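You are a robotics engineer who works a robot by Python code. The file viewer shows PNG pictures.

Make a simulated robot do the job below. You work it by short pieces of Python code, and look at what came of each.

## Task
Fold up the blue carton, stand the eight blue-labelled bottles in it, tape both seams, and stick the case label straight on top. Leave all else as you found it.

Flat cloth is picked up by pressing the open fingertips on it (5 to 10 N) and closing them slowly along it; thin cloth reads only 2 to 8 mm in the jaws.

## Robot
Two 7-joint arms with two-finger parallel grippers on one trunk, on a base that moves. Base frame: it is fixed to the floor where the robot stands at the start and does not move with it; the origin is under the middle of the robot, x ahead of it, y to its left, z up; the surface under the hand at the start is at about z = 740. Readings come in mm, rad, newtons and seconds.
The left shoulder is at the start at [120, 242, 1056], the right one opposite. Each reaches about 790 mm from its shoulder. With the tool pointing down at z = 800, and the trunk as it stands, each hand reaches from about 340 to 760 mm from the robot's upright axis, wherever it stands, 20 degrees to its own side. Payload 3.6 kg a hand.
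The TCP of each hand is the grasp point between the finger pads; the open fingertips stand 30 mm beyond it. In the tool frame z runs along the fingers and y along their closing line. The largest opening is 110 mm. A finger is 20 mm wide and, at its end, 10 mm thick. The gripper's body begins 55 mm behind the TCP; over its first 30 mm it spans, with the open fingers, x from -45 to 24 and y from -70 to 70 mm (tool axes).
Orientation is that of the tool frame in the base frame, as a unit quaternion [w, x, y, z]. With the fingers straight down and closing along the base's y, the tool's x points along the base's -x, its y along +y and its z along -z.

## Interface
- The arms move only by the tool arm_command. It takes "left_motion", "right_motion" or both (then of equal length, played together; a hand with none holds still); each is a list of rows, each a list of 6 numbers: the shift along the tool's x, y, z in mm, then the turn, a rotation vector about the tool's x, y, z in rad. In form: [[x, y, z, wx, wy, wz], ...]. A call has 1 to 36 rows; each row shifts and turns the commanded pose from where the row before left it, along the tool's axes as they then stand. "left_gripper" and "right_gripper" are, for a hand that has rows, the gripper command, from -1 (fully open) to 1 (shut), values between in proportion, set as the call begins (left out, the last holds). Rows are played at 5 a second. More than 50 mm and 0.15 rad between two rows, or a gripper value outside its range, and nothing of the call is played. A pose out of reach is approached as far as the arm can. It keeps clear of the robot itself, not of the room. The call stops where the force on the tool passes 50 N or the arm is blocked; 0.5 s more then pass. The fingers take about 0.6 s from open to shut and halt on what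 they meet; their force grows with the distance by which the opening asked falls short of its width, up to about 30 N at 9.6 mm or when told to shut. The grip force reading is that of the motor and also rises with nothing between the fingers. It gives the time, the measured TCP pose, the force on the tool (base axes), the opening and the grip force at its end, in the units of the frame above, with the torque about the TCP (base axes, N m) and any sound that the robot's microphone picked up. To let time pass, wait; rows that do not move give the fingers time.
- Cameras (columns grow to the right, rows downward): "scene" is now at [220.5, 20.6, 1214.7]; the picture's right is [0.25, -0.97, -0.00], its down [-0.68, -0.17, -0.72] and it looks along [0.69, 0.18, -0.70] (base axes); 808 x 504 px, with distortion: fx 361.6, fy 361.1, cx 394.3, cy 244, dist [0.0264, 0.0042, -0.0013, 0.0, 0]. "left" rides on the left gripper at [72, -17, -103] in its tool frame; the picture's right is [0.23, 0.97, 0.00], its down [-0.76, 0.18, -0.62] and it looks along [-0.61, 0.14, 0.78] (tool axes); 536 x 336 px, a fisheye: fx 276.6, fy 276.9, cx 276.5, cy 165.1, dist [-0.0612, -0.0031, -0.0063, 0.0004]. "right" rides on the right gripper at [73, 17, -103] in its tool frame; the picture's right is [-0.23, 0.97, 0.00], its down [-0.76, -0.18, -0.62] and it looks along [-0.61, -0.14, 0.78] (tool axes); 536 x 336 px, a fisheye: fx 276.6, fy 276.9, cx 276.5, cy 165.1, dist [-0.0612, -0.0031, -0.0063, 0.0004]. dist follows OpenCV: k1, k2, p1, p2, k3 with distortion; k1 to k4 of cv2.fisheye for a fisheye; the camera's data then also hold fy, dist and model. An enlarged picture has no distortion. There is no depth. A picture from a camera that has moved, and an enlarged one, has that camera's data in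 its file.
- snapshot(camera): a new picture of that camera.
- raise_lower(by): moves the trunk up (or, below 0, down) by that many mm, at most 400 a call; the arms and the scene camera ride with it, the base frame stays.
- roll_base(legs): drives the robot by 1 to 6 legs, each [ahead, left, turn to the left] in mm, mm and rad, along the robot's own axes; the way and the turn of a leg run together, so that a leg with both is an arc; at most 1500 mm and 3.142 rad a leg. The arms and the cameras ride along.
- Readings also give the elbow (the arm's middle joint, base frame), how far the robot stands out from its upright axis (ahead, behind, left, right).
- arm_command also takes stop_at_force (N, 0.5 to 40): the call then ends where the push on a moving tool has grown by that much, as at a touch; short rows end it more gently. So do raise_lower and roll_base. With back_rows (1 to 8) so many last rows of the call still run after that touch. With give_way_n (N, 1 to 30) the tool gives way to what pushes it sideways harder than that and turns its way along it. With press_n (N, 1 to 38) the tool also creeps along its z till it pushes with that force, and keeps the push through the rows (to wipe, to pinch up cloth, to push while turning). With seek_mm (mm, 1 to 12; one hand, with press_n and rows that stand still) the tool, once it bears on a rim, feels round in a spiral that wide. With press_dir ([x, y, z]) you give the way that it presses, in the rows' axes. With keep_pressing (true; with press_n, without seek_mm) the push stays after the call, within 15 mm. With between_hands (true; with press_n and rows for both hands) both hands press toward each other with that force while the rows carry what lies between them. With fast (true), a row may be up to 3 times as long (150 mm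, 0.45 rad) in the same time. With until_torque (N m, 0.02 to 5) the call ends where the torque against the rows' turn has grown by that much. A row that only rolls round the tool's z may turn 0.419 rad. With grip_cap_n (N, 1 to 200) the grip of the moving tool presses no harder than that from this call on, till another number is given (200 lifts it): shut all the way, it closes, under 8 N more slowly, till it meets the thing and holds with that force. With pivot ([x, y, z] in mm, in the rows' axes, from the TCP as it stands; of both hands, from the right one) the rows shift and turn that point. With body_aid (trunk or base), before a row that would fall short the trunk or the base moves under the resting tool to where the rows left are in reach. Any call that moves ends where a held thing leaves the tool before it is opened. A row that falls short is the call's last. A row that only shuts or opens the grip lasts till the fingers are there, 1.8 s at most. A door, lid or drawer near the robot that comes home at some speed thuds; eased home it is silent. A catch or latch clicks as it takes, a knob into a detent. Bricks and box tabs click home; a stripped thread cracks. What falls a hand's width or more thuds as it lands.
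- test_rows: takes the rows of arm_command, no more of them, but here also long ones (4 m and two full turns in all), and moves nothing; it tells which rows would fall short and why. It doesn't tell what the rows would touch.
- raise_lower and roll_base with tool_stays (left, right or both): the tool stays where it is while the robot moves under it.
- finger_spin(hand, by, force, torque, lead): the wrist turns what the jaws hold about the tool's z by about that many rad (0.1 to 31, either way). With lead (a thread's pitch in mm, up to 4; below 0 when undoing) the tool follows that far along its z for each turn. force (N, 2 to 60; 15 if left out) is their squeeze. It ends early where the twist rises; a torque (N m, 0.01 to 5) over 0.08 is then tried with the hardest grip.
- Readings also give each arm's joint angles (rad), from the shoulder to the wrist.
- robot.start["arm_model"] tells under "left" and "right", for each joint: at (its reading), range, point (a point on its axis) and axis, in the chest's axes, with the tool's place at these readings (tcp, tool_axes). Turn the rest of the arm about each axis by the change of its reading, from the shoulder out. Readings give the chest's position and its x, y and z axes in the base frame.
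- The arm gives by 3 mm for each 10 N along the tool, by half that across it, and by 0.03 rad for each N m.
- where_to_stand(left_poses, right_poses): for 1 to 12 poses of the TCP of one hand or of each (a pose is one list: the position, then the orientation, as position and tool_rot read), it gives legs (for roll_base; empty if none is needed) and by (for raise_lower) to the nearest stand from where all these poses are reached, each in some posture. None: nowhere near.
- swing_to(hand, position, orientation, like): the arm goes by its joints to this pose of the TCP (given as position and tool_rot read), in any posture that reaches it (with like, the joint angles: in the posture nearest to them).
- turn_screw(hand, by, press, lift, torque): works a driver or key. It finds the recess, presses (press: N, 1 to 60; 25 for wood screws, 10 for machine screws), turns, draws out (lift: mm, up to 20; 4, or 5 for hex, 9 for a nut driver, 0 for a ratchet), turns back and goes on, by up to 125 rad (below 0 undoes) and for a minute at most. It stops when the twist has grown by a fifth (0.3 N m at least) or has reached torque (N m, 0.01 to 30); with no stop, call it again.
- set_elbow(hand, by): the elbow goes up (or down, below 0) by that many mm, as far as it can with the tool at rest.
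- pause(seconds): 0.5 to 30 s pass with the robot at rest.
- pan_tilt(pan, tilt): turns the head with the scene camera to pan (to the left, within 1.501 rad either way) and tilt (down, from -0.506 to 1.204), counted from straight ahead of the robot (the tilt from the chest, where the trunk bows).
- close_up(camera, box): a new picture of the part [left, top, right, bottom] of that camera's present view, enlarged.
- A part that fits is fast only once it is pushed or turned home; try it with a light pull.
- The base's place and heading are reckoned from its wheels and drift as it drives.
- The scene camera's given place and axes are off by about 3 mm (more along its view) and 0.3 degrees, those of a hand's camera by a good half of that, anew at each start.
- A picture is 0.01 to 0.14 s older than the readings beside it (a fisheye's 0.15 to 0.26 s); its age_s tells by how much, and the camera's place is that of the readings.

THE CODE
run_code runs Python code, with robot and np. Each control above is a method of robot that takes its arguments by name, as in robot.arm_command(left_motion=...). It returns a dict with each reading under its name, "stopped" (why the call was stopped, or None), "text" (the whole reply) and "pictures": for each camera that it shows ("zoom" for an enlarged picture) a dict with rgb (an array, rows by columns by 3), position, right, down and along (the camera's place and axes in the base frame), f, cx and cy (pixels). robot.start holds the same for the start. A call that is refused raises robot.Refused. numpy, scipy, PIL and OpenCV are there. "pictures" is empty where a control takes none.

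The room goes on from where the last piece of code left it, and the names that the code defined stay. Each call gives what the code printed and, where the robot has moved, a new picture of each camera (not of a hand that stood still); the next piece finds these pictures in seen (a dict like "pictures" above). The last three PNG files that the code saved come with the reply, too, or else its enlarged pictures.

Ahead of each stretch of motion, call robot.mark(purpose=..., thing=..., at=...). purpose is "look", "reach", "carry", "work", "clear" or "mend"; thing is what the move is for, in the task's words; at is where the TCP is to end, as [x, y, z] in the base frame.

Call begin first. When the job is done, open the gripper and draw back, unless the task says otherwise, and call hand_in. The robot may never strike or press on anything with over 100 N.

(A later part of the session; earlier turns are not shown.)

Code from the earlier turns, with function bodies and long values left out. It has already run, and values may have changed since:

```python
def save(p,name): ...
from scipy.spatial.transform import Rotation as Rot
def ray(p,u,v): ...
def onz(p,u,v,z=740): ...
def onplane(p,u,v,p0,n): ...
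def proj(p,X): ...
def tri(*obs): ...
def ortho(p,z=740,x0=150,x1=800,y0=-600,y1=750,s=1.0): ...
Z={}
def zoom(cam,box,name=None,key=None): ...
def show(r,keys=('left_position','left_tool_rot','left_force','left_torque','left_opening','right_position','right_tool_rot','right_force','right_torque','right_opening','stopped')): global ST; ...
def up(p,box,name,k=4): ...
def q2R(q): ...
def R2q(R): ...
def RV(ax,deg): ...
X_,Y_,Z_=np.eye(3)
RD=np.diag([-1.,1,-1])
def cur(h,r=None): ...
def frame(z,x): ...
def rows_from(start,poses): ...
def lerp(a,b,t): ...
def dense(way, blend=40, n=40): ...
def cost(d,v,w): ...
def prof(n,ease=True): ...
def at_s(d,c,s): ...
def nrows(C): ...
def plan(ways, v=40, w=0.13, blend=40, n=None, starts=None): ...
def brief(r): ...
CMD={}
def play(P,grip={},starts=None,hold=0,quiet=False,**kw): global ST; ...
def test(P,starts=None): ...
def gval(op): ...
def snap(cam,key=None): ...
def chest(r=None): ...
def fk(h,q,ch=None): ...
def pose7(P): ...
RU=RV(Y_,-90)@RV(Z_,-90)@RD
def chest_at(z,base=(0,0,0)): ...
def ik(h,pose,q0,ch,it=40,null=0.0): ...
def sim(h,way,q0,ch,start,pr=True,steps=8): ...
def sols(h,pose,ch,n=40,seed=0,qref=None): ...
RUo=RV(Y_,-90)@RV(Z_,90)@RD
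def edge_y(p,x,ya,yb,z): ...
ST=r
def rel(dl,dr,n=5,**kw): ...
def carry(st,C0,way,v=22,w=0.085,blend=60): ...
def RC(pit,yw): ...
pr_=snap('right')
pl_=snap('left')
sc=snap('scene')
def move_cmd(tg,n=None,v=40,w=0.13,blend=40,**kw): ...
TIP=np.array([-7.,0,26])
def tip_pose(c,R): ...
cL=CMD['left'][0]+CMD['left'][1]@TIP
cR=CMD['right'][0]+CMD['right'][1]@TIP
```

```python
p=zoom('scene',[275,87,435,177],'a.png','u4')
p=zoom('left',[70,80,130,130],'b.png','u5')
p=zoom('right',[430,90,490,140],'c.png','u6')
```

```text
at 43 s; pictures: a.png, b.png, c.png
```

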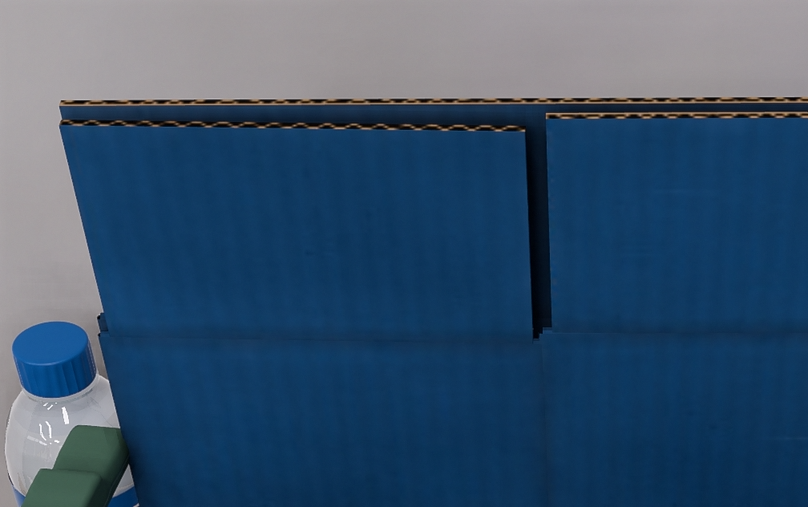

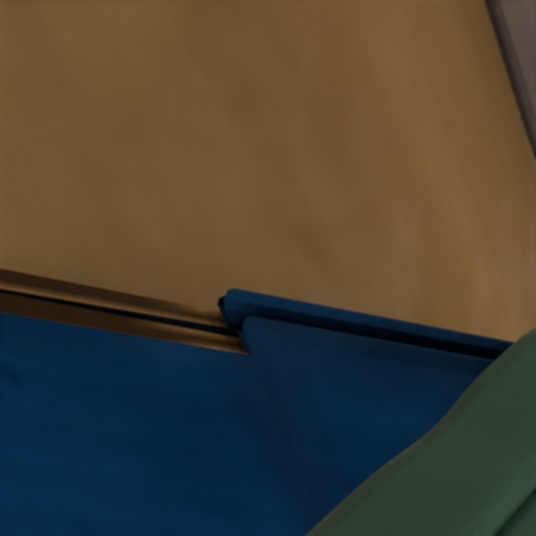

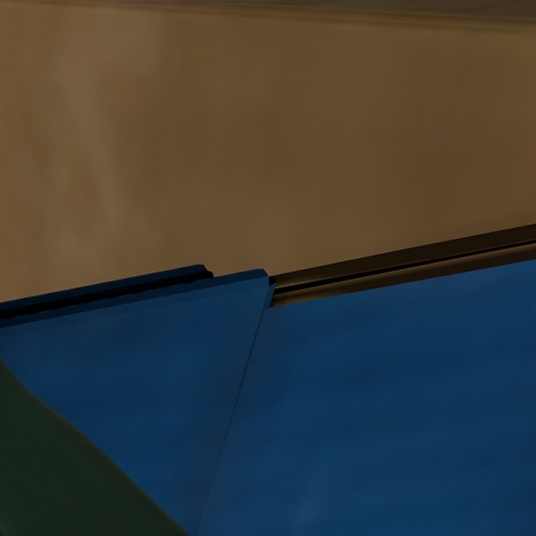

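```python
move_cmd({'left':[tip_pose(cL+[0,-15,0.5],RV(Z_,-12)@RU)],'right':[tip_pose(cR+[0,15,0.5],RV(Z_,-1)@RUo)]},n=8,blend=0,hold=3)
p=zoom('scene',[275,87,435,177],'a.png','u7')
```

```text
left [629.6, -46.0, 928.3] z [0.986, -0.166, 0.009] x [0.17, 0.99, -0.0] F [0.4, 28.2, 2.2] T [-0.25, 0.02, 0.74] op 110.1 gf 0.0 elb [284.2, 184.5, 1065.1]
right [625.2, -482.7, 928.0] z [0.999, -0.053, 0.001] x [-0.05, -1.0, 0.0] F [-0.5, -30.0, -0.4] T [0.26, -0.05, -0.57] op 110.0 gf 0.0 elb [237.7, -648.6, 1040.5]
stopped: None ["left joints allow a turn about the tool's z of: [4.538, -5.585]", "right joints allow a turn about the tool's z of: [5.411, -4.538]"]
at 46 s; pictures: scene, a.png
```

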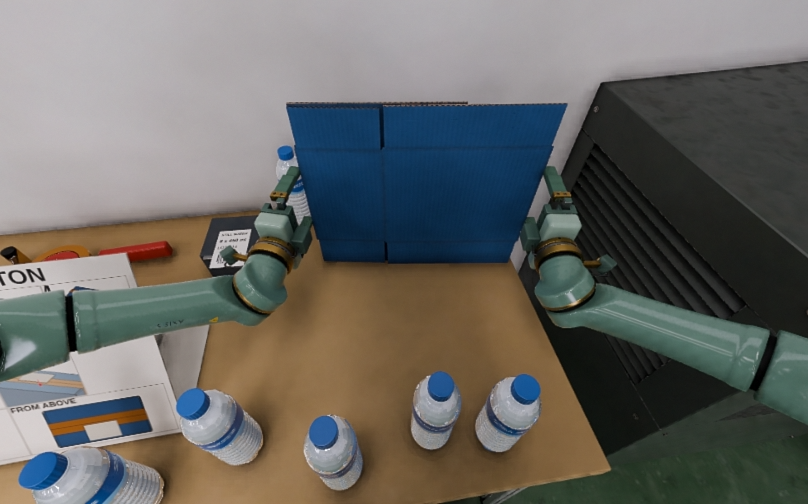

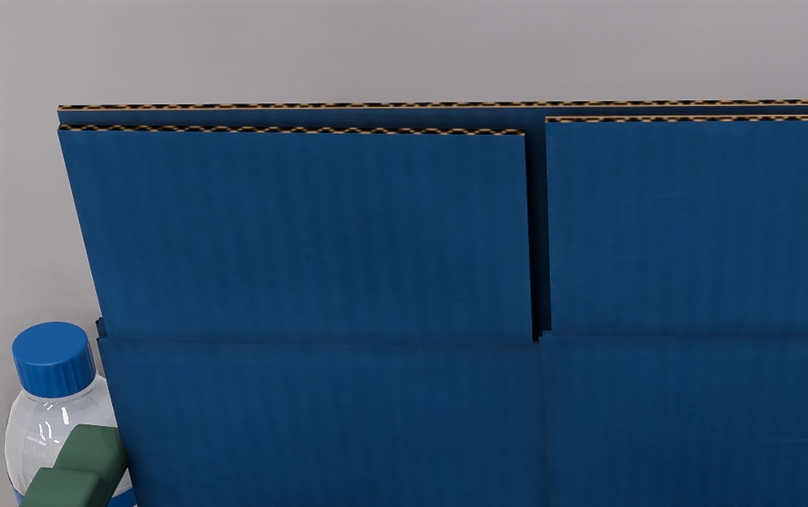

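```python
move_cmd({h:[(CMD[h][0]+[0,0,-2.5],CMD[h][1])] for h in ('left','right')},n=3,hold=3)
p=zoom('scene',[310,220,530,280],'a.png','u8')
```

```text
left [629.5, -46.8, 928.5] z [0.986, -0.166, 0.011] x [0.17, 0.99, -0.0] F [-0.4, 30.2, 5.3] T [-0.23, 0.09, 0.74] op 110.1 gf 0.0 elb [282.1, 185.6, 1066.7]
right [624.0, -484.0, 928.3] z [0.999, -0.054, 0.002] x [-0.05, -1.0, -0.0] F [0.2, -30.6, 0.4] T [0.31, -0.1, -0.6] op 110.0 gf 0.0 elb [237.7, -648.6, 1040.5]
stopped: None ["left joints allow a turn about the tool's z of: [4.538, -5.585]", "right joints allow a turn about the tool's z of: [5.411, -4.538]"]
at 47 s; pictures: scene, a.png
```

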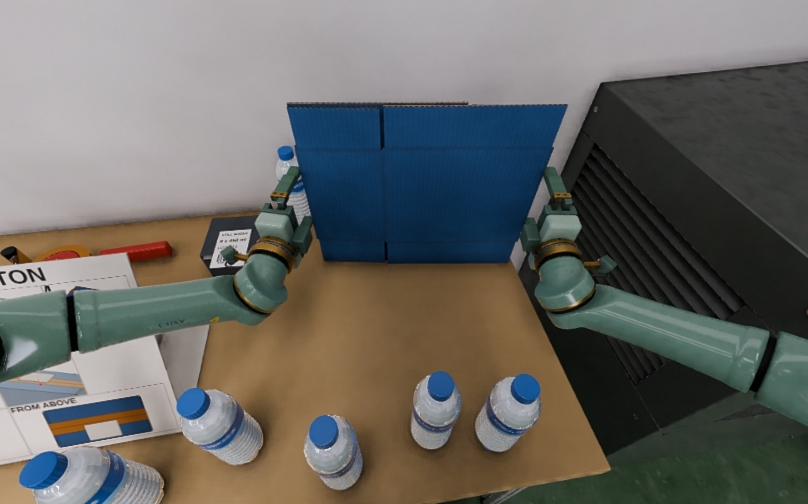

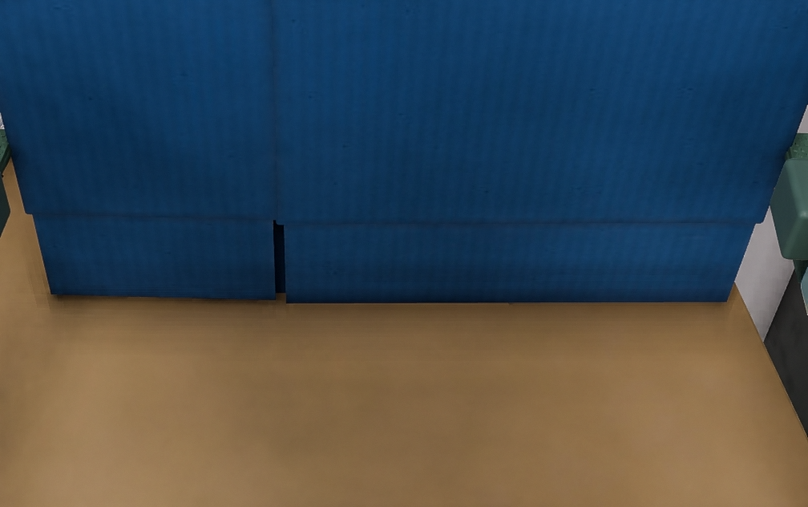

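```python
move_cmd({'left':[(CMD['left'][0]+[0,0,-0.5],CMD['left'][1])],'right':[(CMD['right'][0]+[0,0,-3.0],CMD['right'][1])]},n=2,hold=2)
Cc=(cL+cR)/2
def twist(deg,C=None):
    C=Cc if C is None else C
    return {h:[(C+RV(Z_,deg)@(CMD[h][0]-C),RV(Z_,deg)@CMD[h][1])] for h in ('left','right')}
move_cmd(twist(-6),n=10,hold=2)
p=zoom('scene',[275,80,590,280],'a.png')
```

```text
left [629.0, -46.8, 928.5] z [0.986, -0.166, 0.013] x [0.17, 0.99, 0.0] F [-0.9, 29.1, 7.9] T [-0.24, 0.04, 0.77] op 110.1 gf 0.1 elb [284.8, 180.9, 1066.5]
right [624.4, -484.0, 928.1] z [0.999, -0.053, 0.007] x [-0.05, -1.0, 0.0] F [-0.9, -31.2, 5.1] T [0.3, -0.05, -0.63] op 110.0 gf 0.1 elb [236.2, -651.6, 1043.1]
stopped: None ["left joints allow a turn about the tool's z of: [4.538, -5.585]", "right joints allow a turn about the tool's z of: [5.411, -4.538]"]
left [652.3, -44.8, 927.8] z [0.963, -0.27, 0.019] x [0.27, 0.96, 0.0] F [2.4, 28.1, 4.4] T [-0.42, -0.15, 0.73] op 110.0 gf 0.1 elb [298.8, 175.7, 1077.2]
right [603.1, -478.7, 927.7] z [0.988, -0.154, 0.014] x [-0.15, -0.99, 0.0] F [-2.3, -32.6, 7.5] T [0.32, -0.16, -0.7] op 110.0 gf 0.1 elb [226.3, -641.1, 1024.7]
stopped: None ["left joints allow a turn about the tool's z of: [4.538, -5.76]", "right joints allow a turn about the tool's z of: [4.189, -4.538]"]
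at 50 s; pictures: scene, right, left, a.png
```

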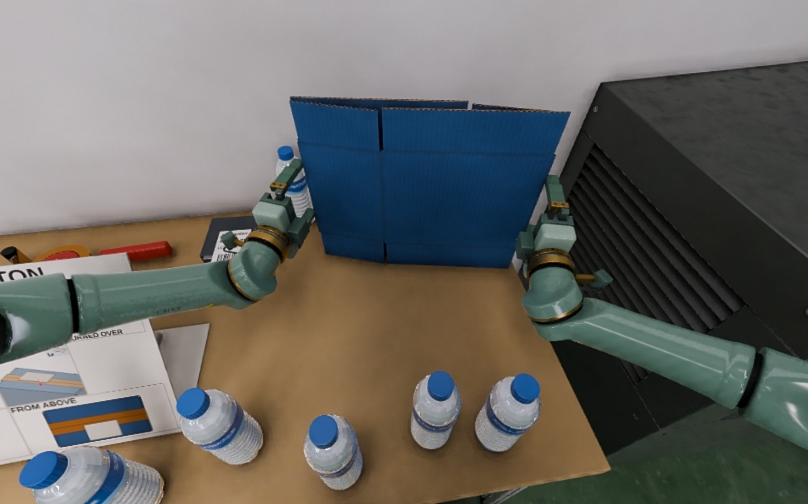

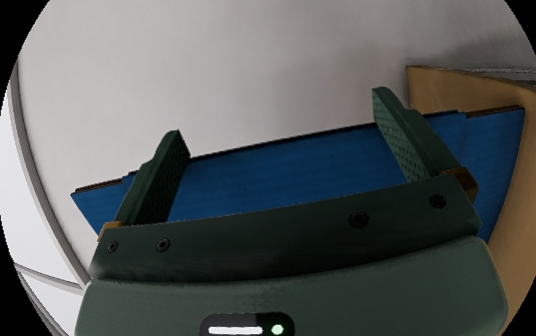

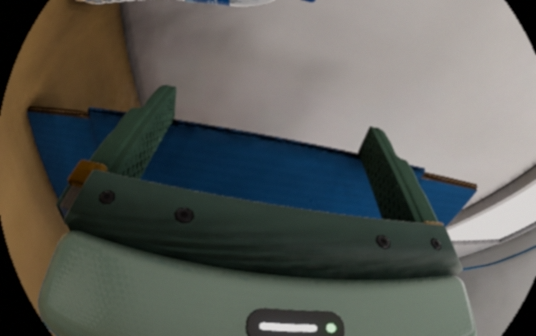

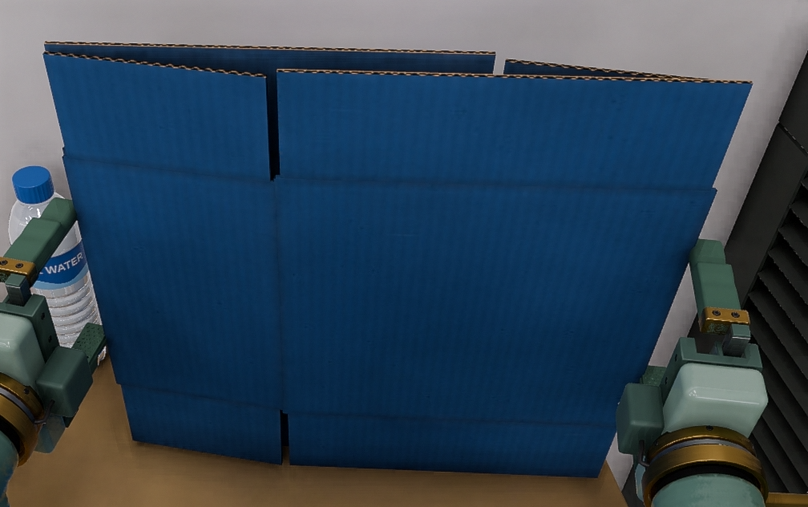

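```python
t1=twist(-2)
tg={h:[t1[h][0],(t1[h][0][0]+[0,0,4.0],t1[h][0][1])] for h in t1}
move_cmd(tg,n=9,blend=0,hold=3)
p=zoom('scene',[275,80,590,280],'a.png')
```

```text
left [657.2, -55.0, 927.8] z [0.944, -0.331, 0.004] x [0.33, 0.94, 0.0] F [1.6, 8.7, -0.2] T [-0.06, -0.05, 0.23] op 110.1 gf 0.1 elb [304.0, 173.9, 1082.1]
right [595.9, -467.4, 927.9] z [0.986, -0.168, 0.003] x [-0.17, -0.99, -0.0] F [-1.1, -9.2, 1.1] T [0.12, 0.01, -0.26] op 110.0 gf 0.1 elb [224.0, -639.2, 1021.1]
stopped: None ["left joints allow a turn about the tool's z of: [4.538, -5.76]", "right joints allow a turn about the tool's z of: [3.84, -4.538]"]
at 53 s; pictures: scene, right, left, a.png
```

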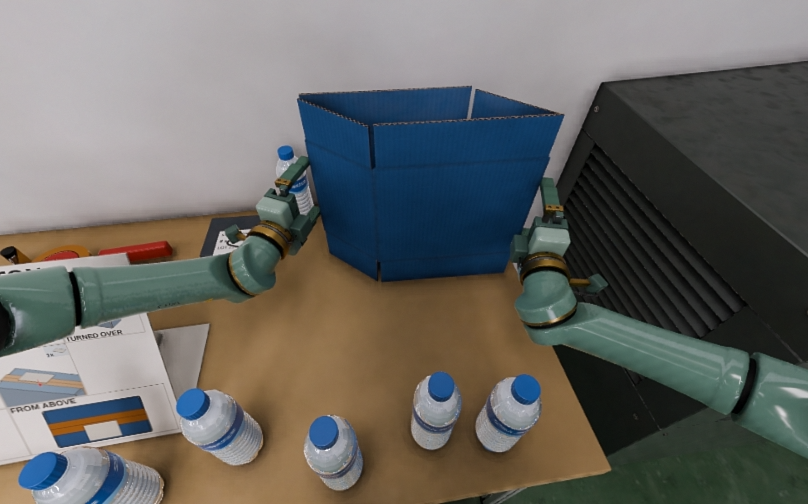

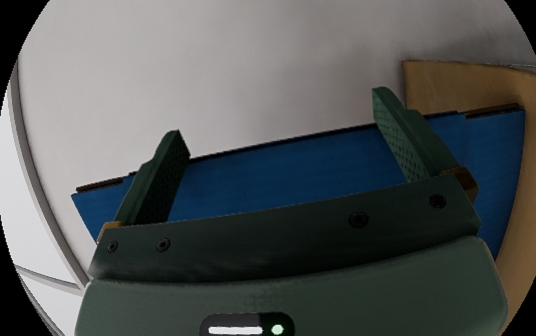

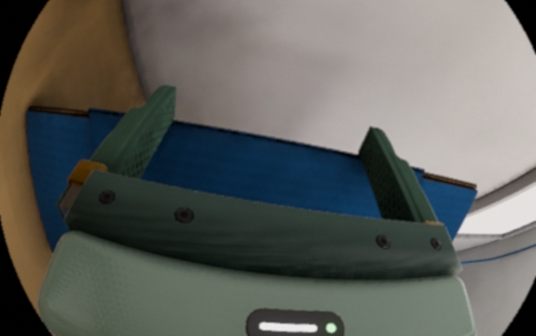

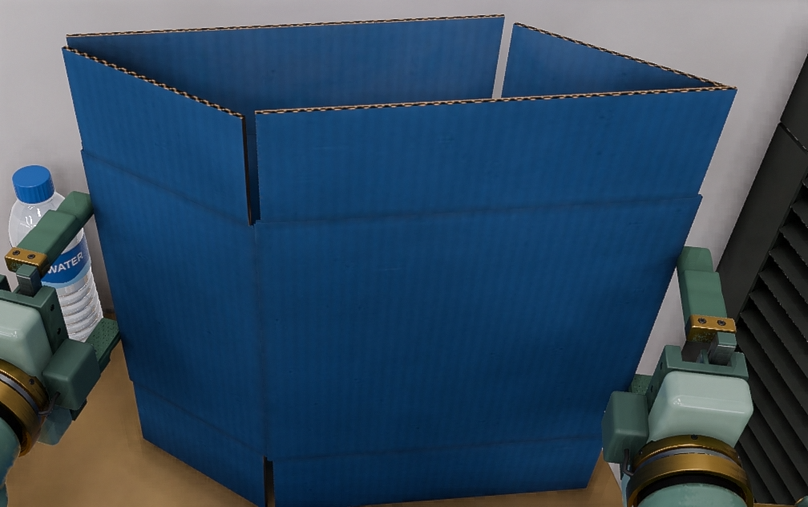

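```python
def contacts():
    a=cur('left'); b=cur('right'); return a[0]+a[1]@TIP, b[0]+b[1]@TIP
def diag_state():
    a,b=contacts(); d=np.linalg.norm((a-b)[:2]); u=(a-b)/d
    F=(np.array(ST['left_force'])@u-np.array(ST['right_force'])@u)/2
    ph=np.arccos(np.clip((d*d-143**2-276**2)/(2*143*276),-1,1))
    print('cL',a,'cR',b,'d %.1f phi %.1f F %.1f M %.2f delta %.1f'%(d,np.degrees(ph),F,F*143*276*np.sin(ph)/d/1000,np.degrees(np.arctan2(-u[0],u[1]))))
diag_state()
aL=CMD['left'][0]+CMD['left'][1]@TIP; aR=CMD['right'][0]+CMD['right'][1]@TIP; print(aL,aR,np.linalg.norm(aL-aR))
zL,zR=aL[2]+0.5,aR[2]+0.5
def dpose(d,C,delta,psiL,psiR):
    u=RV(Z_,delta)@Y_
    return {'left':tip_pose(np.r_[C,zL]+u*d/2,RV(Z_,delta-psiL)@RU),'right':tip_pose(np.r_[C,zR]-u*d/2,RV(Z_,delta+psiR)@RUo)}
w1=dpose(350,[652,-275],-10,13,3); w2=dpose(306,[654,-282],-12,16,6)
move_cmd({h:[w1[h],w2[h]] for h in w1},n=12,hold=3); diag_state()
```

```text
cL [679.4 -70.2 927.9] cR [ 622.7 -464.9  928. ] d 398.7 phi 37.8 F 9.1 M 0.55 delta -8.2
[677.8 -75.2 927.8] [ 622.4 -460.3  927.1] 389.11026320763426
left [667.3, -111.7, 928.4] z [0.885, -0.466, 0.003] x [0.47, 0.88, 0.0] F [0.2, 4.3, -1.5] T [0.01, -0.01, 0.13] op 110.1 gf 0.0 elb [319.0, 141.4, 1085.5]
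right [596.2, -438.4, 928.2] z [0.994, -0.108, 0.002] x [-0.11, -0.99, -0.0] F [-0.6, -4.3, -0.4] T [0.05, -0.02, -0.09] op 110.0 gf 0.2 elb [231.8, -629.3, 1021.6]
stopped: None ["left joints allow a turn about the tool's z of: [4.538, -1.92]", "right joints allow a turn about the tool's z of: [3.84, -4.538]"]
cL [ 687.  -130.   928.5] cR [ 622.8 -434.2  928.3] d 310.9 phi 90.0 F 4.3 M 0.54 delta -11.9
at 56 s; pictures: scene, right, left
```

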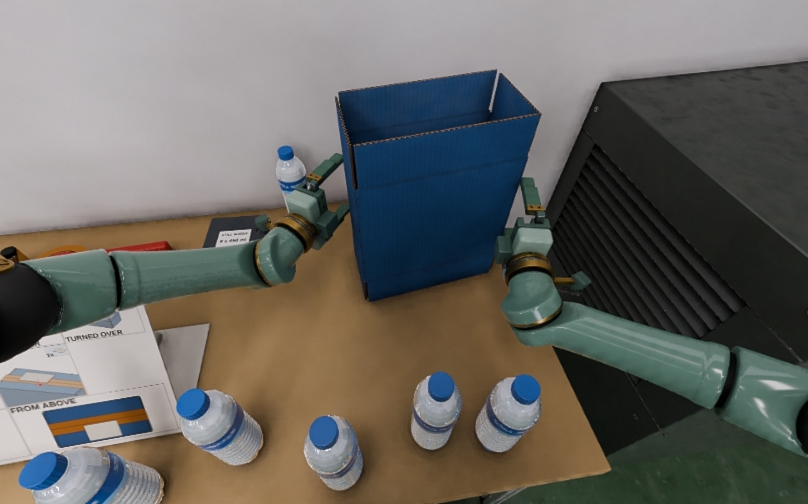

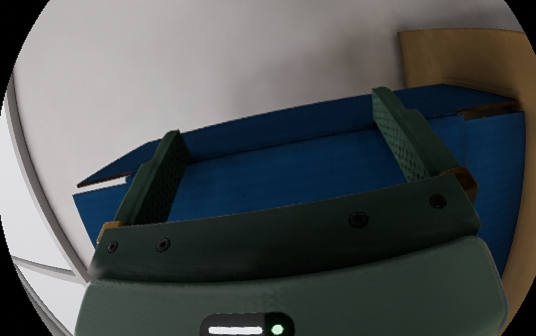

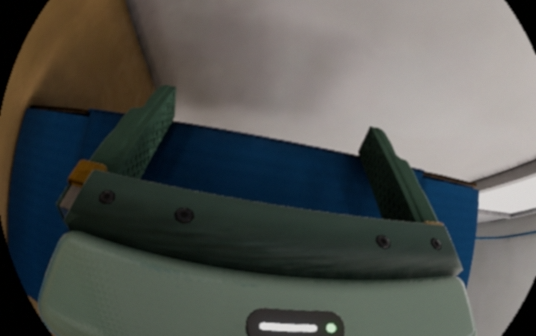

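```python
w1=dpose(264,[654,-288],-12,22,7)
move_cmd({h:[w1[h]] for h in w1},n=6,hold=2); diag_state()
w2=dpose(292,[654,-285],-12,19,7)
move_cmd({h:[w2[h]] for h in w1},n=4,hold=4); diag_state()
```

```text
left [665.2, -136.9, 927.1] z [0.83, -0.558, 0.001] x [0.56, 0.83, 0.0] F [0.4, 3.4, 0.2] T [-0.07, 0.02, 0.08] op 110.1 gf 0.0 elb [328.6, 127.7, 1087.5]
right [600.5, -423.3, 927.0] z [0.996, -0.093, 0.003] x [-0.09, -1.0, -0.0] F [-0.7, -3.1, 0.4] T [-0.04, 0.0, -0.07] op 110.0 gf 0.1 elb [238.9, -621.7, 1015.7]
stopped: None ["left joints allow a turn about the tool's z of: [4.712, -1.745]", "right joints allow a turn about the tool's z of: [3.665, -4.538]"]
cL [ 682.9 -157.2  927.1] cR [ 627.  -418.7  927.1] d 267.4 phi 108.5 F 3.3 M 0.46 delta -12.1
left [666.8, -122.1, 929.1] z [0.856, -0.517, -0.001] x [0.52, 0.86, 0.0] F [0.3, 2.4, -0.8] T [0.0, 0.04, 0.04] op 110.1 gf 0.1 elb [322.0, 137.3, 1088.6]
right [597.0, -432.8, 927.2] z [0.996, -0.087, -0.001] x [-0.09, -1.0, -0.0] F [-1.2, -2.0, -0.3] T [-0.03, 0.04, -0.08] op 110.0 gf 0.0 elb [232.9, -628.8, 1021.1]
stopped: None ["left joints allow a turn about the tool's z of: [4.712, -1.745]", "right joints allow a turn about the tool's z of: [3.84, -4.538]"]
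cL [ 685.4 -141.5  929.1] cR [ 623.5 -428.1  927.2] d 293.2 phi 97.8 F 2.3 M 0.31 delta -12.2
at 59 s; pictures: scene, right, left
```

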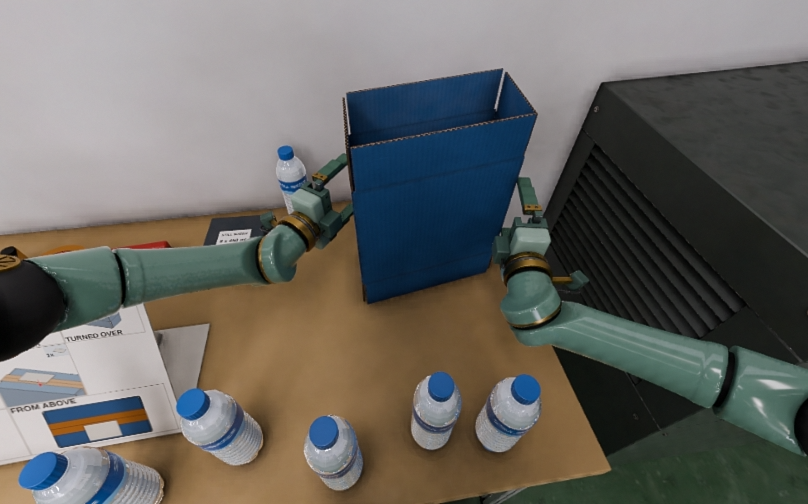

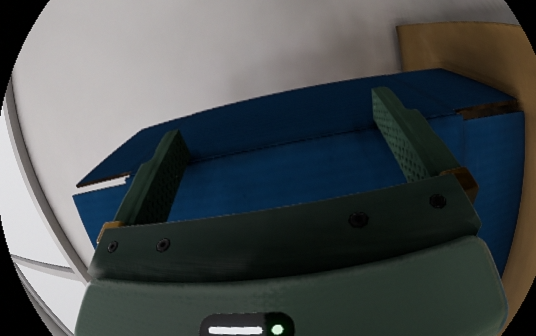

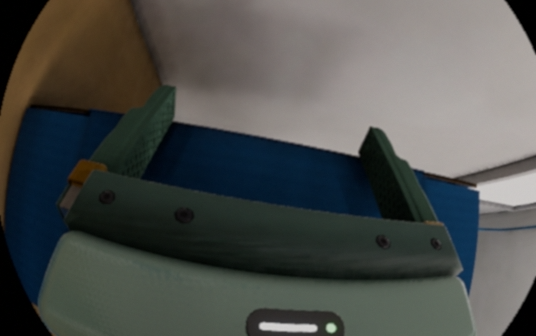

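```python
w2=dpose(322,[654,-283],-12,17,7)
move_cmd({h:[w2[h]] for h in w1},n=4,hold=5); diag_state()
def top_corners(p,uvs,z=1110):
    C=np.array([onz(p,u,v,z) for u,v in uvs]); print(C)
    for i in range(4):
        a=C[(i+1)%4]-C[i]; print('len %.1f ang %.1f'%(np.linalg.norm(a),np.degrees(np.arctan2(a[1],a[0]))))
    return C
p=zoom('scene',[325,60,555,205],'a.png','t1')
```

```text
left [668.1, -105.6, 928.0] z [0.873, -0.488, 0.001] x [0.49, 0.87, 0.0] F [-0.9, 2.5, -0.6] T [-0.01, 0.02, 0.06] op 110.1 gf 0.2 elb [318.9, 144.6, 1082.9]
right [593.9, -444.5, 926.5] z [0.996, -0.087, -0.001] x [-0.09, -1.0, 0.0] F [-0.5, -2.1, -1.3] T [-0.02, 0.05, -0.05] op 110.0 gf 0.0 elb [227.8, -634.6, 1021.2]
stopped: None ["left joints allow a turn about the tool's z of: [4.712, -1.92]", "right joints allow a turn about the tool's z of: [4.014, -4.538]"]
cL [ 687.4 -124.4  928. ] cR [ 620.4 -439.8  926.5] d 322.4 phi 84.7 F 2.2 M 0.27 delta -12.0
at 61 s; pictures: scene, right, left, a.png
```

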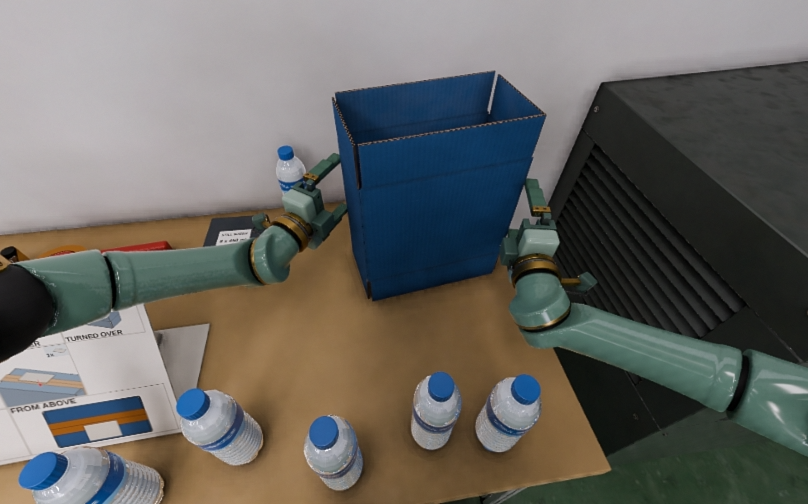

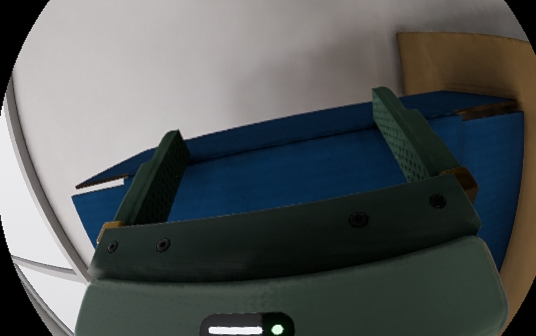

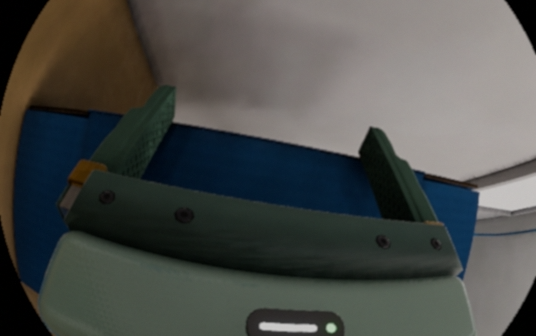

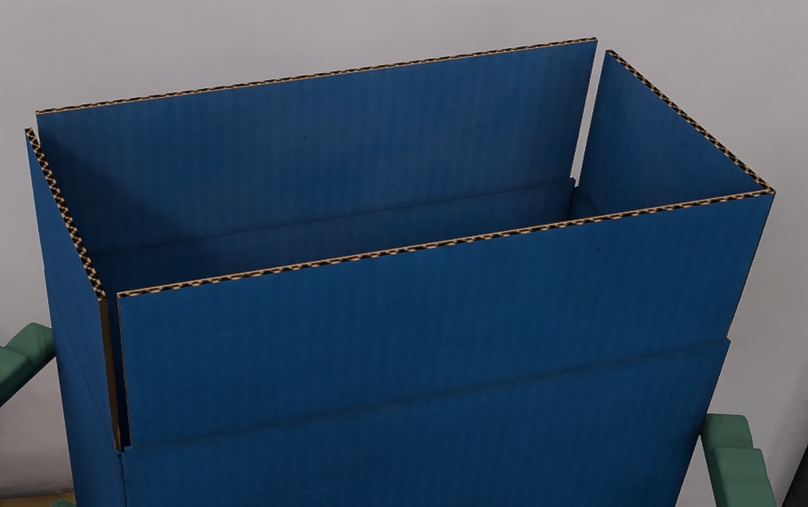

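```python
w1=dpose(264,[654,-292],-12,24,6); w2=dpose(211,[654,-305],-12,38,4)
move_cmd({h:[w1[h],w2[h]] for h in w1},n=12,hold=6); diag_state()
```

```text
left [664.5, -175.4, 929.2] z [0.641, -0.768, 0.0] x [0.77, 0.64, -0.0] F [0.6, 2.3, 0.3] T [0.02, 0.0, 0.03] op 110.1 gf 0.0 elb [343.6, 92.9, 1101.4]
right [605.4, -411.8, 927.0] z [0.991, -0.137, -0.001] x [-0.14, -0.99, 0.0] F [-0.3, -2.9, 0.0] T [-0.02, -0.04, -0.06] op 110.0 gf 0.1 elb [242.4, -602.4, 1009.2]
stopped: None ["left joints allow a turn about the tool's z of: [5.061, -0.873]", "right joints allow a turn about the tool's z of: [3.316, -4.538]"]
cL [ 675.8 -199.8  929.2] cR [ 632.1 -408.4  927. ] d 213.1 phi 130.4 F 2.6 M 0.37 delta -11.8
at 65 s; pictures: scene, right, left
```

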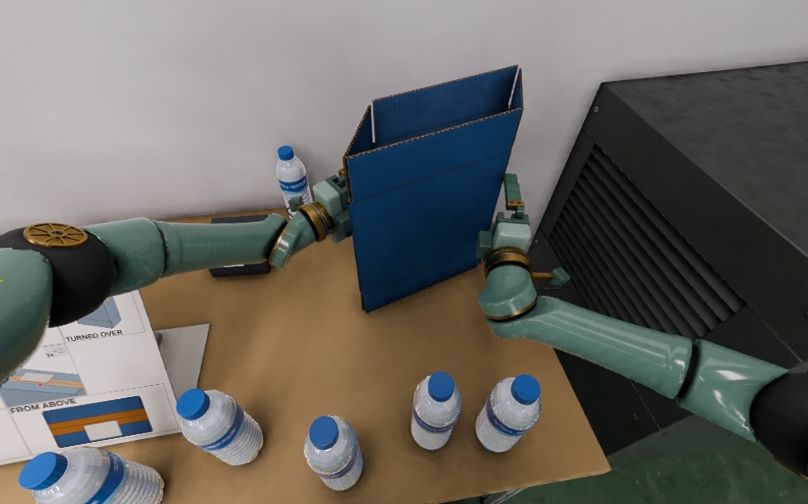

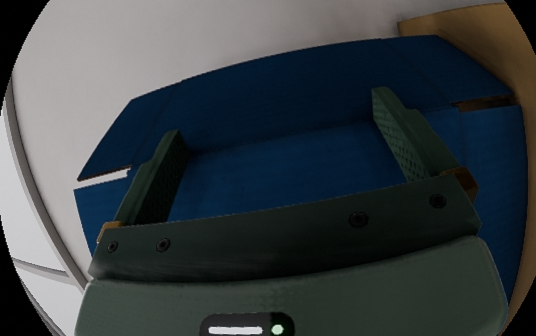

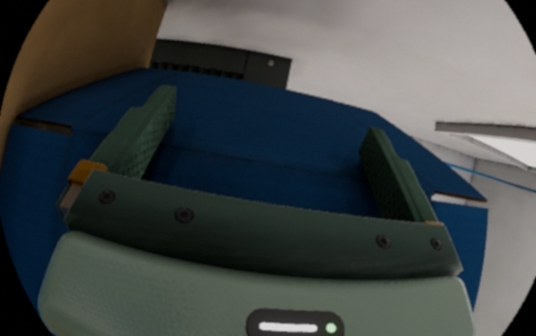

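```python
ST=robot.pause(seconds=3); brief(ST); diag_state()
w1=dpose(264,[654,-292],-12,24,6); w2=dpose(311,[654,-284],-12,18,7)
move_cmd({h:[w1[h],w2[h]] for h in w1},n=10,hold=6); diag_state()
```

```text
left [664.6, -175.6, 929.4] z [0.643, -0.766, -0.002] x [0.77, 0.64, -0.0] F [0.2, 2.2, 0.1] T [0.01, 0.04, -0.02] op 110.1 gf 0.0 elb [343.6, 92.9, 1101.4]
right [605.3, -411.3, 927.0] z [0.991, -0.137, -0.003] x [-0.14, -0.99, -0.0] F [0.1, -3.0, -1.1] T [0.01, 0.02, -0.07] op 110.0 gf 0.0 elb [242.4, -602.4, 1009.2]
stopped: None []
cL [ 676.  -200.   929.4] cR [ 632.  -407.9  926.9] d 212.5 phi 130.7 F 2.6 M 0.36 delta -11.9
left [666.7, -112.4, 930.6] z [0.862, -0.507, 0.004] x [0.51, 0.86, 0.0] F [0.0, 1.1, 0.5] T [-0.09, -0.01, -0.08] op 110.1 gf 0.0 elb [319.7, 143.9, 1087.3]
right [595.3, -440.3, 928.2] z [0.996, -0.086, -0.0] x [-0.09, -1.0, 0.0] F [-0.1, 0.6, 1.4] T [-0.02, 0.0, -0.02] op 110.0 gf 0.0 elb [228.4, -634.3, 1017.4]
stopped: None ["left joints allow a turn about the tool's z of: [4.712, -1.745]", "right joints allow a turn about the tool's z of: [4.014, -4.538]"]
cL [ 685.6 -131.6  930.7] cR [ 621.8 -435.6  928.2] d 310.5 phi 90.1 F 0.3 M 0.03 delta -11.8
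at 72 s; pictures: scene, right, left
```

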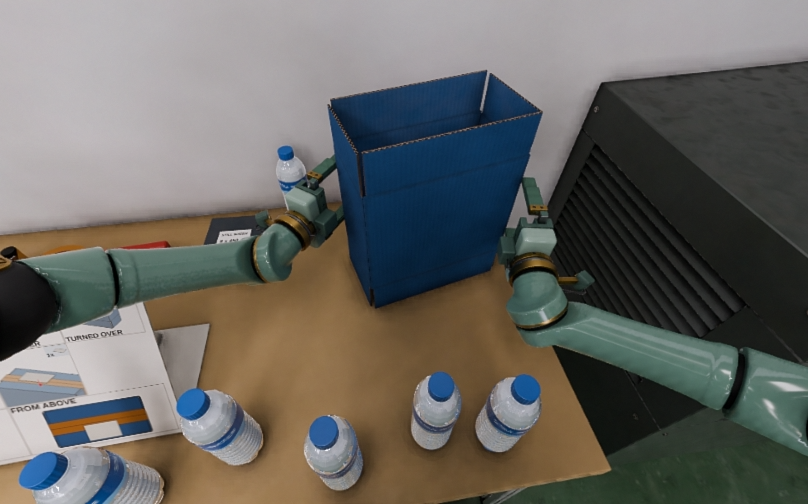

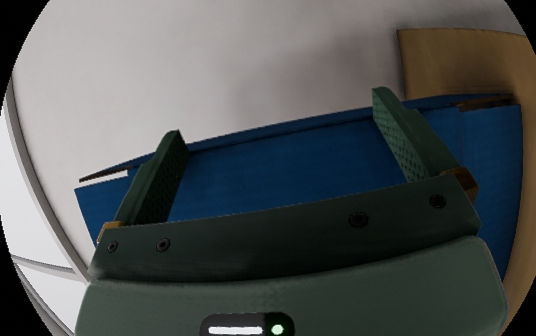

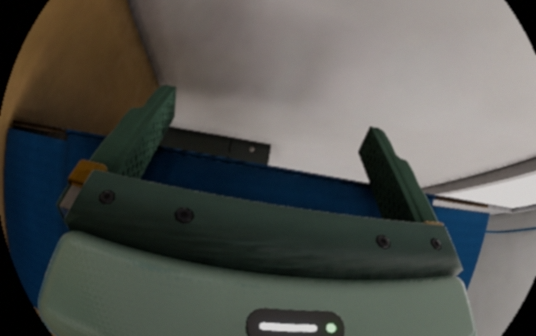

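```python
p=zoom('scene',[320,60,550,205],'a.png','t2')
```

```text
at 72 s; pictures: a.png
```

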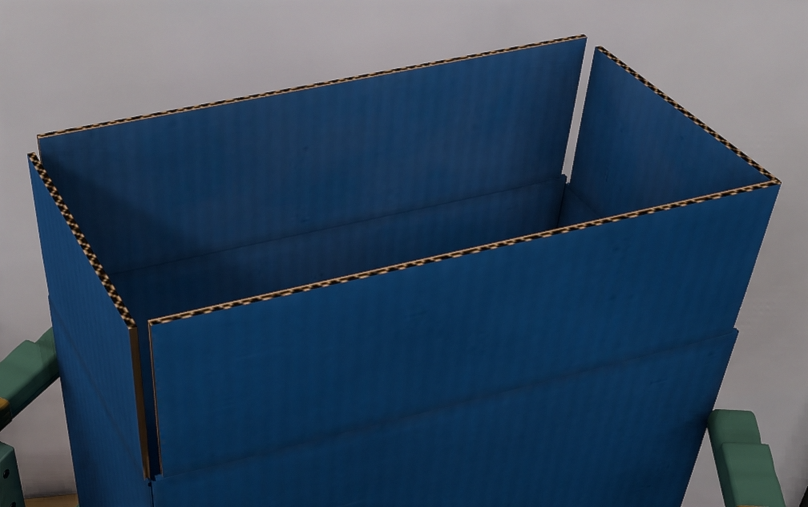

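```python
def seg(p,a,b,z):
    A=onz(p,*a,z); B_=onz(p,*b,z); d=B_-A
    print(A,B_,'len %.1f ang %.1f'%(np.linalg.norm(d),np.degrees(np.arctan2(d[1],d[0])))); return A,B_
p=Z['t2']
for z in (1110,1113):
    seg(p,(149,321),(780,181),z); seg(p,(38,135),(586,37),z); seg(p,(133,326),(31,153),z-3.3); seg(p,(777,179),(598,47),z-3.3)
sc=snap('scene'); print(onz(sc,377,307),onz(sc,490,269))
```

```text
[ 527.9 -177.8 1110. ] [ 625.  -427.6 1110. ] len 268.0 ang -68.7
[ 663.  -122.7 1110. ] [ 758.2 -371.3 1110. ] len 266.3 ang -69.0
[ 529.6 -171.8 1106.7] [ 653.9 -120.3 1106.7] len 134.5 ang 22.5
[ 632.6 -429.4 1106.7] [ 755.1 -377.1 1106.7] len 133.1 ang 23.1
[ 523.5 -178.3 1113. ] [ 619.6 -425.2 1113. ] len 264.9 ang -68.7
[ 657.1 -123.7 1113. ] [ 751.3 -369.5 1113. ] len 263.2 ang -69.0
[ 525.3 -172.3 1109.7] [ 648.2 -121.4 1109.7] len 133.0 ang 22.5
[ 627.2 -427.  1109.7] [ 748.2 -375.3 1109.7] len 131.7 ang 23.1
[ 530.9 -182.8  740. ] [ 627.7 -427.9  740. ]
at 72 s; pictures: none, as the robot has not moved
```

```python
def boxpts(lo,hi,step=12):
    g=[np.linspace(a,b,max(2,int(np.ceil((b-a)/step))+1)) for a,b in zip(lo,hi)]
    P=np.stack(np.meshgrid(*g,indexing='ij'),-1).reshape(-1,3)
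    m=np.zeros(len(P),bool)
    for k in range(3): m|=np.isclose(P[:,k],lo[k])|np.isclose(P[:,k],hi[k])
    return P[m]
def handpts(h,op):
    s=-1 if h=='left' else 1; o=op/2
    D={}
    D['fing']=np.vstack([boxpts([-10,o,0],[10,o+10,30],8),boxpts([-10,o,-55],[10,o+15,0],8),boxpts([-10,-o-10,0],[10,-o,30],8),boxpts([-10,-o-15,-55],[10,-o,0],8)])
    w=max(64,o+17)
    D['body']=np.vstack([boxpts([-24,-w,-72],[24,w,-55]),boxpts([-27,-64,-112],[27,64,-72]),boxpts([-45,-35,-110],[-24,35,-55])])
    D['cam']=np.vstack([boxpts([55,s*17-18,-122],[92,s*17+18,-84]),boxpts([27,s*17-12,-140],[70,s*17+12,-112])])
    a=np.linspace(0,2*np.pi,16,endpoint=False)
    D['wrist']=np.array([[48*np.cos(t),48*np.sin(t),z] for t in a for z in np.linspace(-112,-235,8)])
    return D
def sd_box(P,c,R,half):
    q=np.abs((P-c)@R)-half; return np.linalg.norm(np.maximum(q,0),axis=1)+np.minimum(q.max(1),0)
def sd_cyl(P,xy,r,z0,z1):
    q=np.c_[np.linalg.norm(P[:,:2]-xy,axis=1)-r,np.abs(P[:,2]-(z0+z1)/2)-(z1-z0)/2]; return np.linalg.norm(np.maximum(q,0),axis=1)+np.minimum(q.max(1),0)
def bottle_sd(xy,z0=740): 
    xy=np.array(xy[:2],float); return lambda P: np.minimum(sd_cyl(P,xy,33,z0,z0+178),sd_cyl(P,xy,16,z0,z0+207))
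RT=RV(Z_,8.85)
OBS={}
BOT=dict(far=[782,8],r3=[299,-372],r2=[301,-269],r1=[251,-137],c=[282,15],l1=[221,138],l2=[159,428],l3=[199,583])
for k,v in BOT.items(): OBS['b_'+k]=bottle_sd(v)
OBS['table']=lambda P: sd_box(P,np.array([487,104,720.]),RT,np.array([330,600,20.]))
OBS['wall']=lambda P: (np.array([905,-436,0])-P)@RT[:,0]
OBS['unit']=lambda P: sd_box(P,np.array([690,-1080,500.]),RT,np.array([280,350,495.]))
_u=np.array([450-305,136-113,1007-740.]); _l=np.linalg.norm(_u); _u/=_l; _v=np.array([237-305,525-113,0.]); _w=np.linalg.norm(_v); _v/=_w
Rcard=np.stack([np.cross(_v,_u),_v,_u],1); Ccard=np.array([305,113,740.])+_u*_l/2+_v*_w/2
OBS['card']=lambda P: sd_box(P,Ccard,Rcard,np.array([3,_w/2,_l/2]))
OBS['disp']=lambda P: sd_box(P,np.array([668,123,772.]),RV(Z_,6),np.array([62,62,32.]))
def clear(P,ops={},skip=(),extra={},arm=True,ch=None,q0={},thr=40,held={}):
    ob={k:v for k,v in {**OBS,**extra}.items() if k not in skip}; res={}; clouds={}
    ch=ch or chest()
    for h in P:
        q=np.array(q0.get(h,ST[h+'_joint angles'])); op=ops.get(h,ST[h+'_opening']); clouds[h]=[]; worst=0
        for i,(p,R) in enumerate(P[h]):
            o=op[i] if hasattr(op,'__len__') else op
            parts={k:p+v@R.T for k,v in handpts(h,o).items()}
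            if h in held: parts['held']=p+held[h]@R.T
            rad={k:0 for k in parts}
            if arm:
                q,ep,er,pts=ik(h,(p,R),q,ch); worst=max(worst,ep+300*er)
                parts['fore']=np.array([pts[3]+(pts[5]-pts[3])*t for t in np.linspace(0,0.9,10)]); rad['fore']=np.linspace(62,40,10)
                parts['upper']=np.array([pts[1]+(pts[3]-pts[1])*t for t in np.linspace(0.3,1,6)]); rad['upper']=62
            clouds[h].append(np.vstack([v for k,v in parts.items() if k not in('fore','upper')]))
            for k,v in parts.items():
                for n,f in ob.items():
                    d=(f(v)-rad[k]).min()
                    if d<res.get((h,k,n),(thr,0))[0]: res[(h,k,n)]=(round(float(d),1),i)
        if arm: print(h,'q end',np.round(q,2).tolist(),'ik err %.1f'%worst,'rows',len(P[h]))
    if len(P)==2:
        from scipy.spatial import cKDTree
        dd=[cKDTree(a).query(b)[0].min() for a,b in zip(clouds['left'],clouds['right'])]; print('hand-hand %.0f at %d'%(min(dd),np.argmin(dd)))
    for k,v in sorted(res.items(),key=lambda kv:kv[1][0]): print('  ',k,v)
KC=np.array([644.,-275]); KY=21.0
def kp(x,y,z,C=None,yw=None):
    C=KC if C is None else C; yw=KY if yw is None else yw
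    return np.r_[C,0]+RV(Z_,yw)@np.array([x,y,z],float)
def kbox(z0=740,z1=1110,hx=73,hy=140):
    c=kp(0,0,(z0+z1)/2); R=RV(Z_,KY); return lambda P: sd_box(P,c,R,np.array([hx,hy,(z1-z0)/2]))
for h in ('left','right'): CMD[h]=cur(h)
RG=RV(Z_,KY)@RV(Y_,-30)@RD
zt=RG[:,2]
gl=kp(-10,138.5,1093); gr=kp(-10,-138.5,1093)
pl,Rl=cur('left'); pr,Rr=cur('right')
ways={'left':[(pl+35*Rl[:,0]-10*Rl[:,2],Rl),(np.array([590,-45,1080.]),lerp((0,Rl),(0,RG),0.45)[1]),(gl-75*zt,RG),(gl-50*zt,RG)],
      'right':[(pr+35*Rr[:,0]-15*Rr[:,2],Rr),(np.array([580,-500,1090.]),lerp((0,Rr),(0,RG),0.45)[1]),(gr-75*zt,RG),(gr-50*zt,RG)]}
P=plan(ways,blend=30); clear(P,extra={'carton':kbox()}); test(P);
```

```text
left q end [1.45, 0.13, -0.98, 1.55, 1.98, -2.86, 2.63] ik err 0.2 rows 21
right q end [1.4, 0.41, -0.71, 1.29, 1.58, -2.01, 0.85] ik err 0.0 rows 21
hand-hand 133 at 20
   ('left', 'fing', 'carton') (-23.0, 15)
   ('right', 'fing', 'carton') (-12.1, 15)
   ('left', 'body', 'carton') (4.8, 13)
   ('left', 'fore', 'card') (11.1, 1)
   ('right', 'wrist', 'b_r3') (27.1, 1)
every row is in reach
at 72 s; pictures: scene
```

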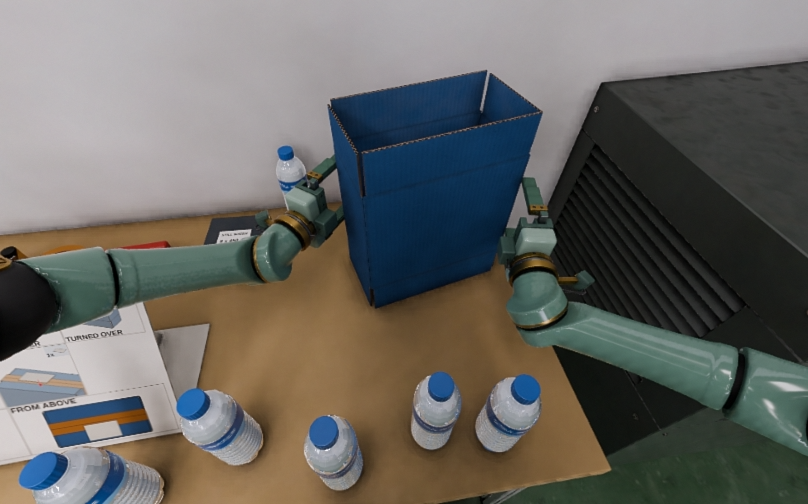

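```python
robot.mark(purpose='clear', thing='blue carton', at=(pl+20*Rl[:,0]).tolist())
move_cmd({'left':[(pl+20*Rl[:,0]+[0,0,10],Rl)],'right':[(pr+22*Rr[:,0]+[0,0,10],Rr)]},n=4,quiet=True)
robot.mark(purpose='reach', thing='blue carton', at=gl.tolist())
ST=robot.raise_lower(by=120); brief(ST); print(ST['chest position'])
p=zoom('scene',[310,130,550,290],'a.png','t3')
```

```text
left [677.4, -95.4, 1058.6] z [0.862, -0.507, 0.003] x [0.51, 0.86, 0.0] F [-0.2, 0.4, -0.8] T [-0.01, -0.03, 0.02] op 110.1 gf 0.1 elb [280.8, 127.2, 1176.1]
right [593.4, -461.5, 1058.6] z [0.997, -0.083, -0.003] x [-0.08, -1.0, -0.0] F [0.6, 1.0, -0.6] T [0.0, 0.01, 0.02] op 110.0 gf 0.0 elb [153.0, -591.6, 1080.4]
stopped: None []
[17.1, -218.1, 1341.7]
at 75 s; pictures: scene, right, left, a.png
```

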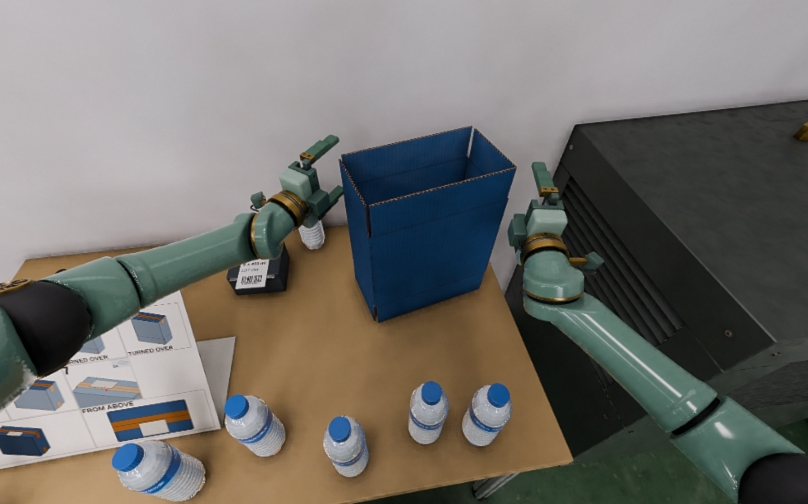

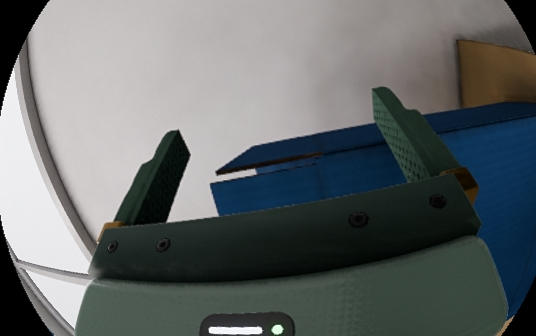

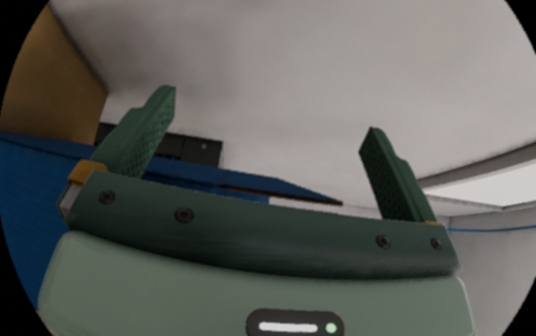

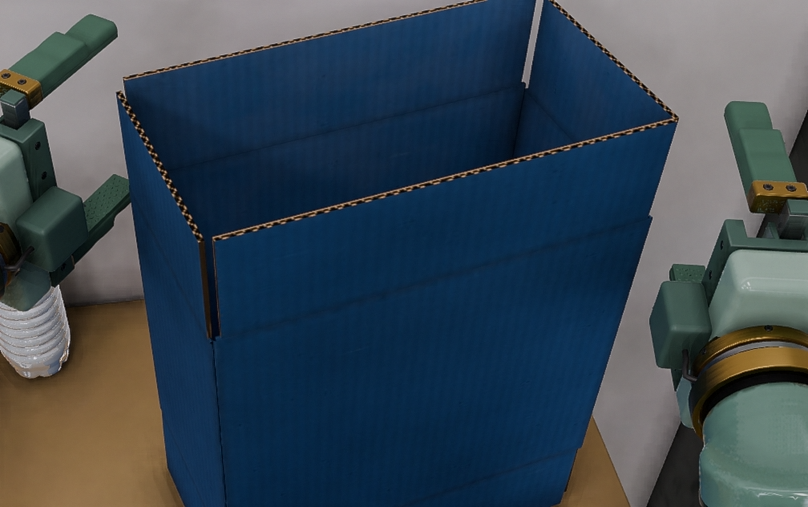

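```python
def chest_at(z,base=(0,0,0)):
    zs=[1061.6,1222,1341.7,1361.5,1700]; x=np.interp(z,zs,[104,40.6,16.1,14.2,14]); pit=np.interp(z,zs,[0.2858,0.118,0.045,0.037,0.03])
    Rb=RV(Z_,np.degrees(base[2])) if base[2] else np.eye(3)
    return np.array([base[0],base[1],0])+Rb@np.array([x,0,z]), Rb@Rot.from_rotvec([0,pit,0]).as_matrix()
p=Z['t3']
print(tri((Z['t2'],149,321),(p,214,238)),tri((Z['t2'],780,181),(p,678,119)),tri((Z['t2'],38,135),(p,124,77)))
seg(p,(214,238),(678,119),1110); seg(p,(124,77),(478,0),1110); seg(p,(201,238),(120,93),1106.7); seg(p,(675,117),(549,0),1106.7)
for h in ('left','right'): CMD[h]=cur(h)
pl,Rl=cur('left'); pr,Rr=cur('right')
ways={'left':[(np.array([600,-55,1165.]),lerp((0,Rl),(0,RG),0.45)[1]),(gl-95*zt,RG),(gl-60*zt,RG)],
      'right':[(np.array([590,-490,1170.]),lerp((0,Rr),(0,RG),0.45)[1]),(gr-95*zt,RG),(gr-60*zt,RG)]}
P=plan(ways,blend=30); clear(P,ops={'left':50,'right':50},extra={'carton':kbox()}); test(P);
```

```text
(array([ 530.3, -178.5, 1108.5]), [0.9, 0.9]) (array([ 627.3, -429.5, 1108.5]), [0.9, 0.9]) (array([ 665.7, -121.9, 1108.6]), [0.3, 0.3])
[ 528.8 -179.5 1110. ] [ 624.7 -429.3 1110. ] len 267.6 ang -69.0
[ 663.6 -122.  1110. ] [ 744.4 -332.5 1110. ] len 225.5 ang -69.0
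[ 532.4 -172.7 1106.7] [ 652.9 -120.4 1106.7] len 131.4 ang 23.4
[ 630.9 -429.9 1106.7] [ 749.9 -377.6 1106.7] len 129.9 ang 23.7
left q end [0.79, -0.35, -0.32, 1.47, 0.47, -2.39, 1.51] ik err 0.1 rows 20
right q end [1.0, -0.01, -0.02, 1.17, 0.84, -1.99, 0.36] ik err 0.0 rows 20
hand-hand 149 at 19
   ('left', 'fing', 'carton') (4.0, 19)
   ('right', 'fing', 'carton') (4.0, 19)
   ('left', 'body', 'carton') (30.9, 0)
every row is in reach
at 75 s; pictures: scene
```

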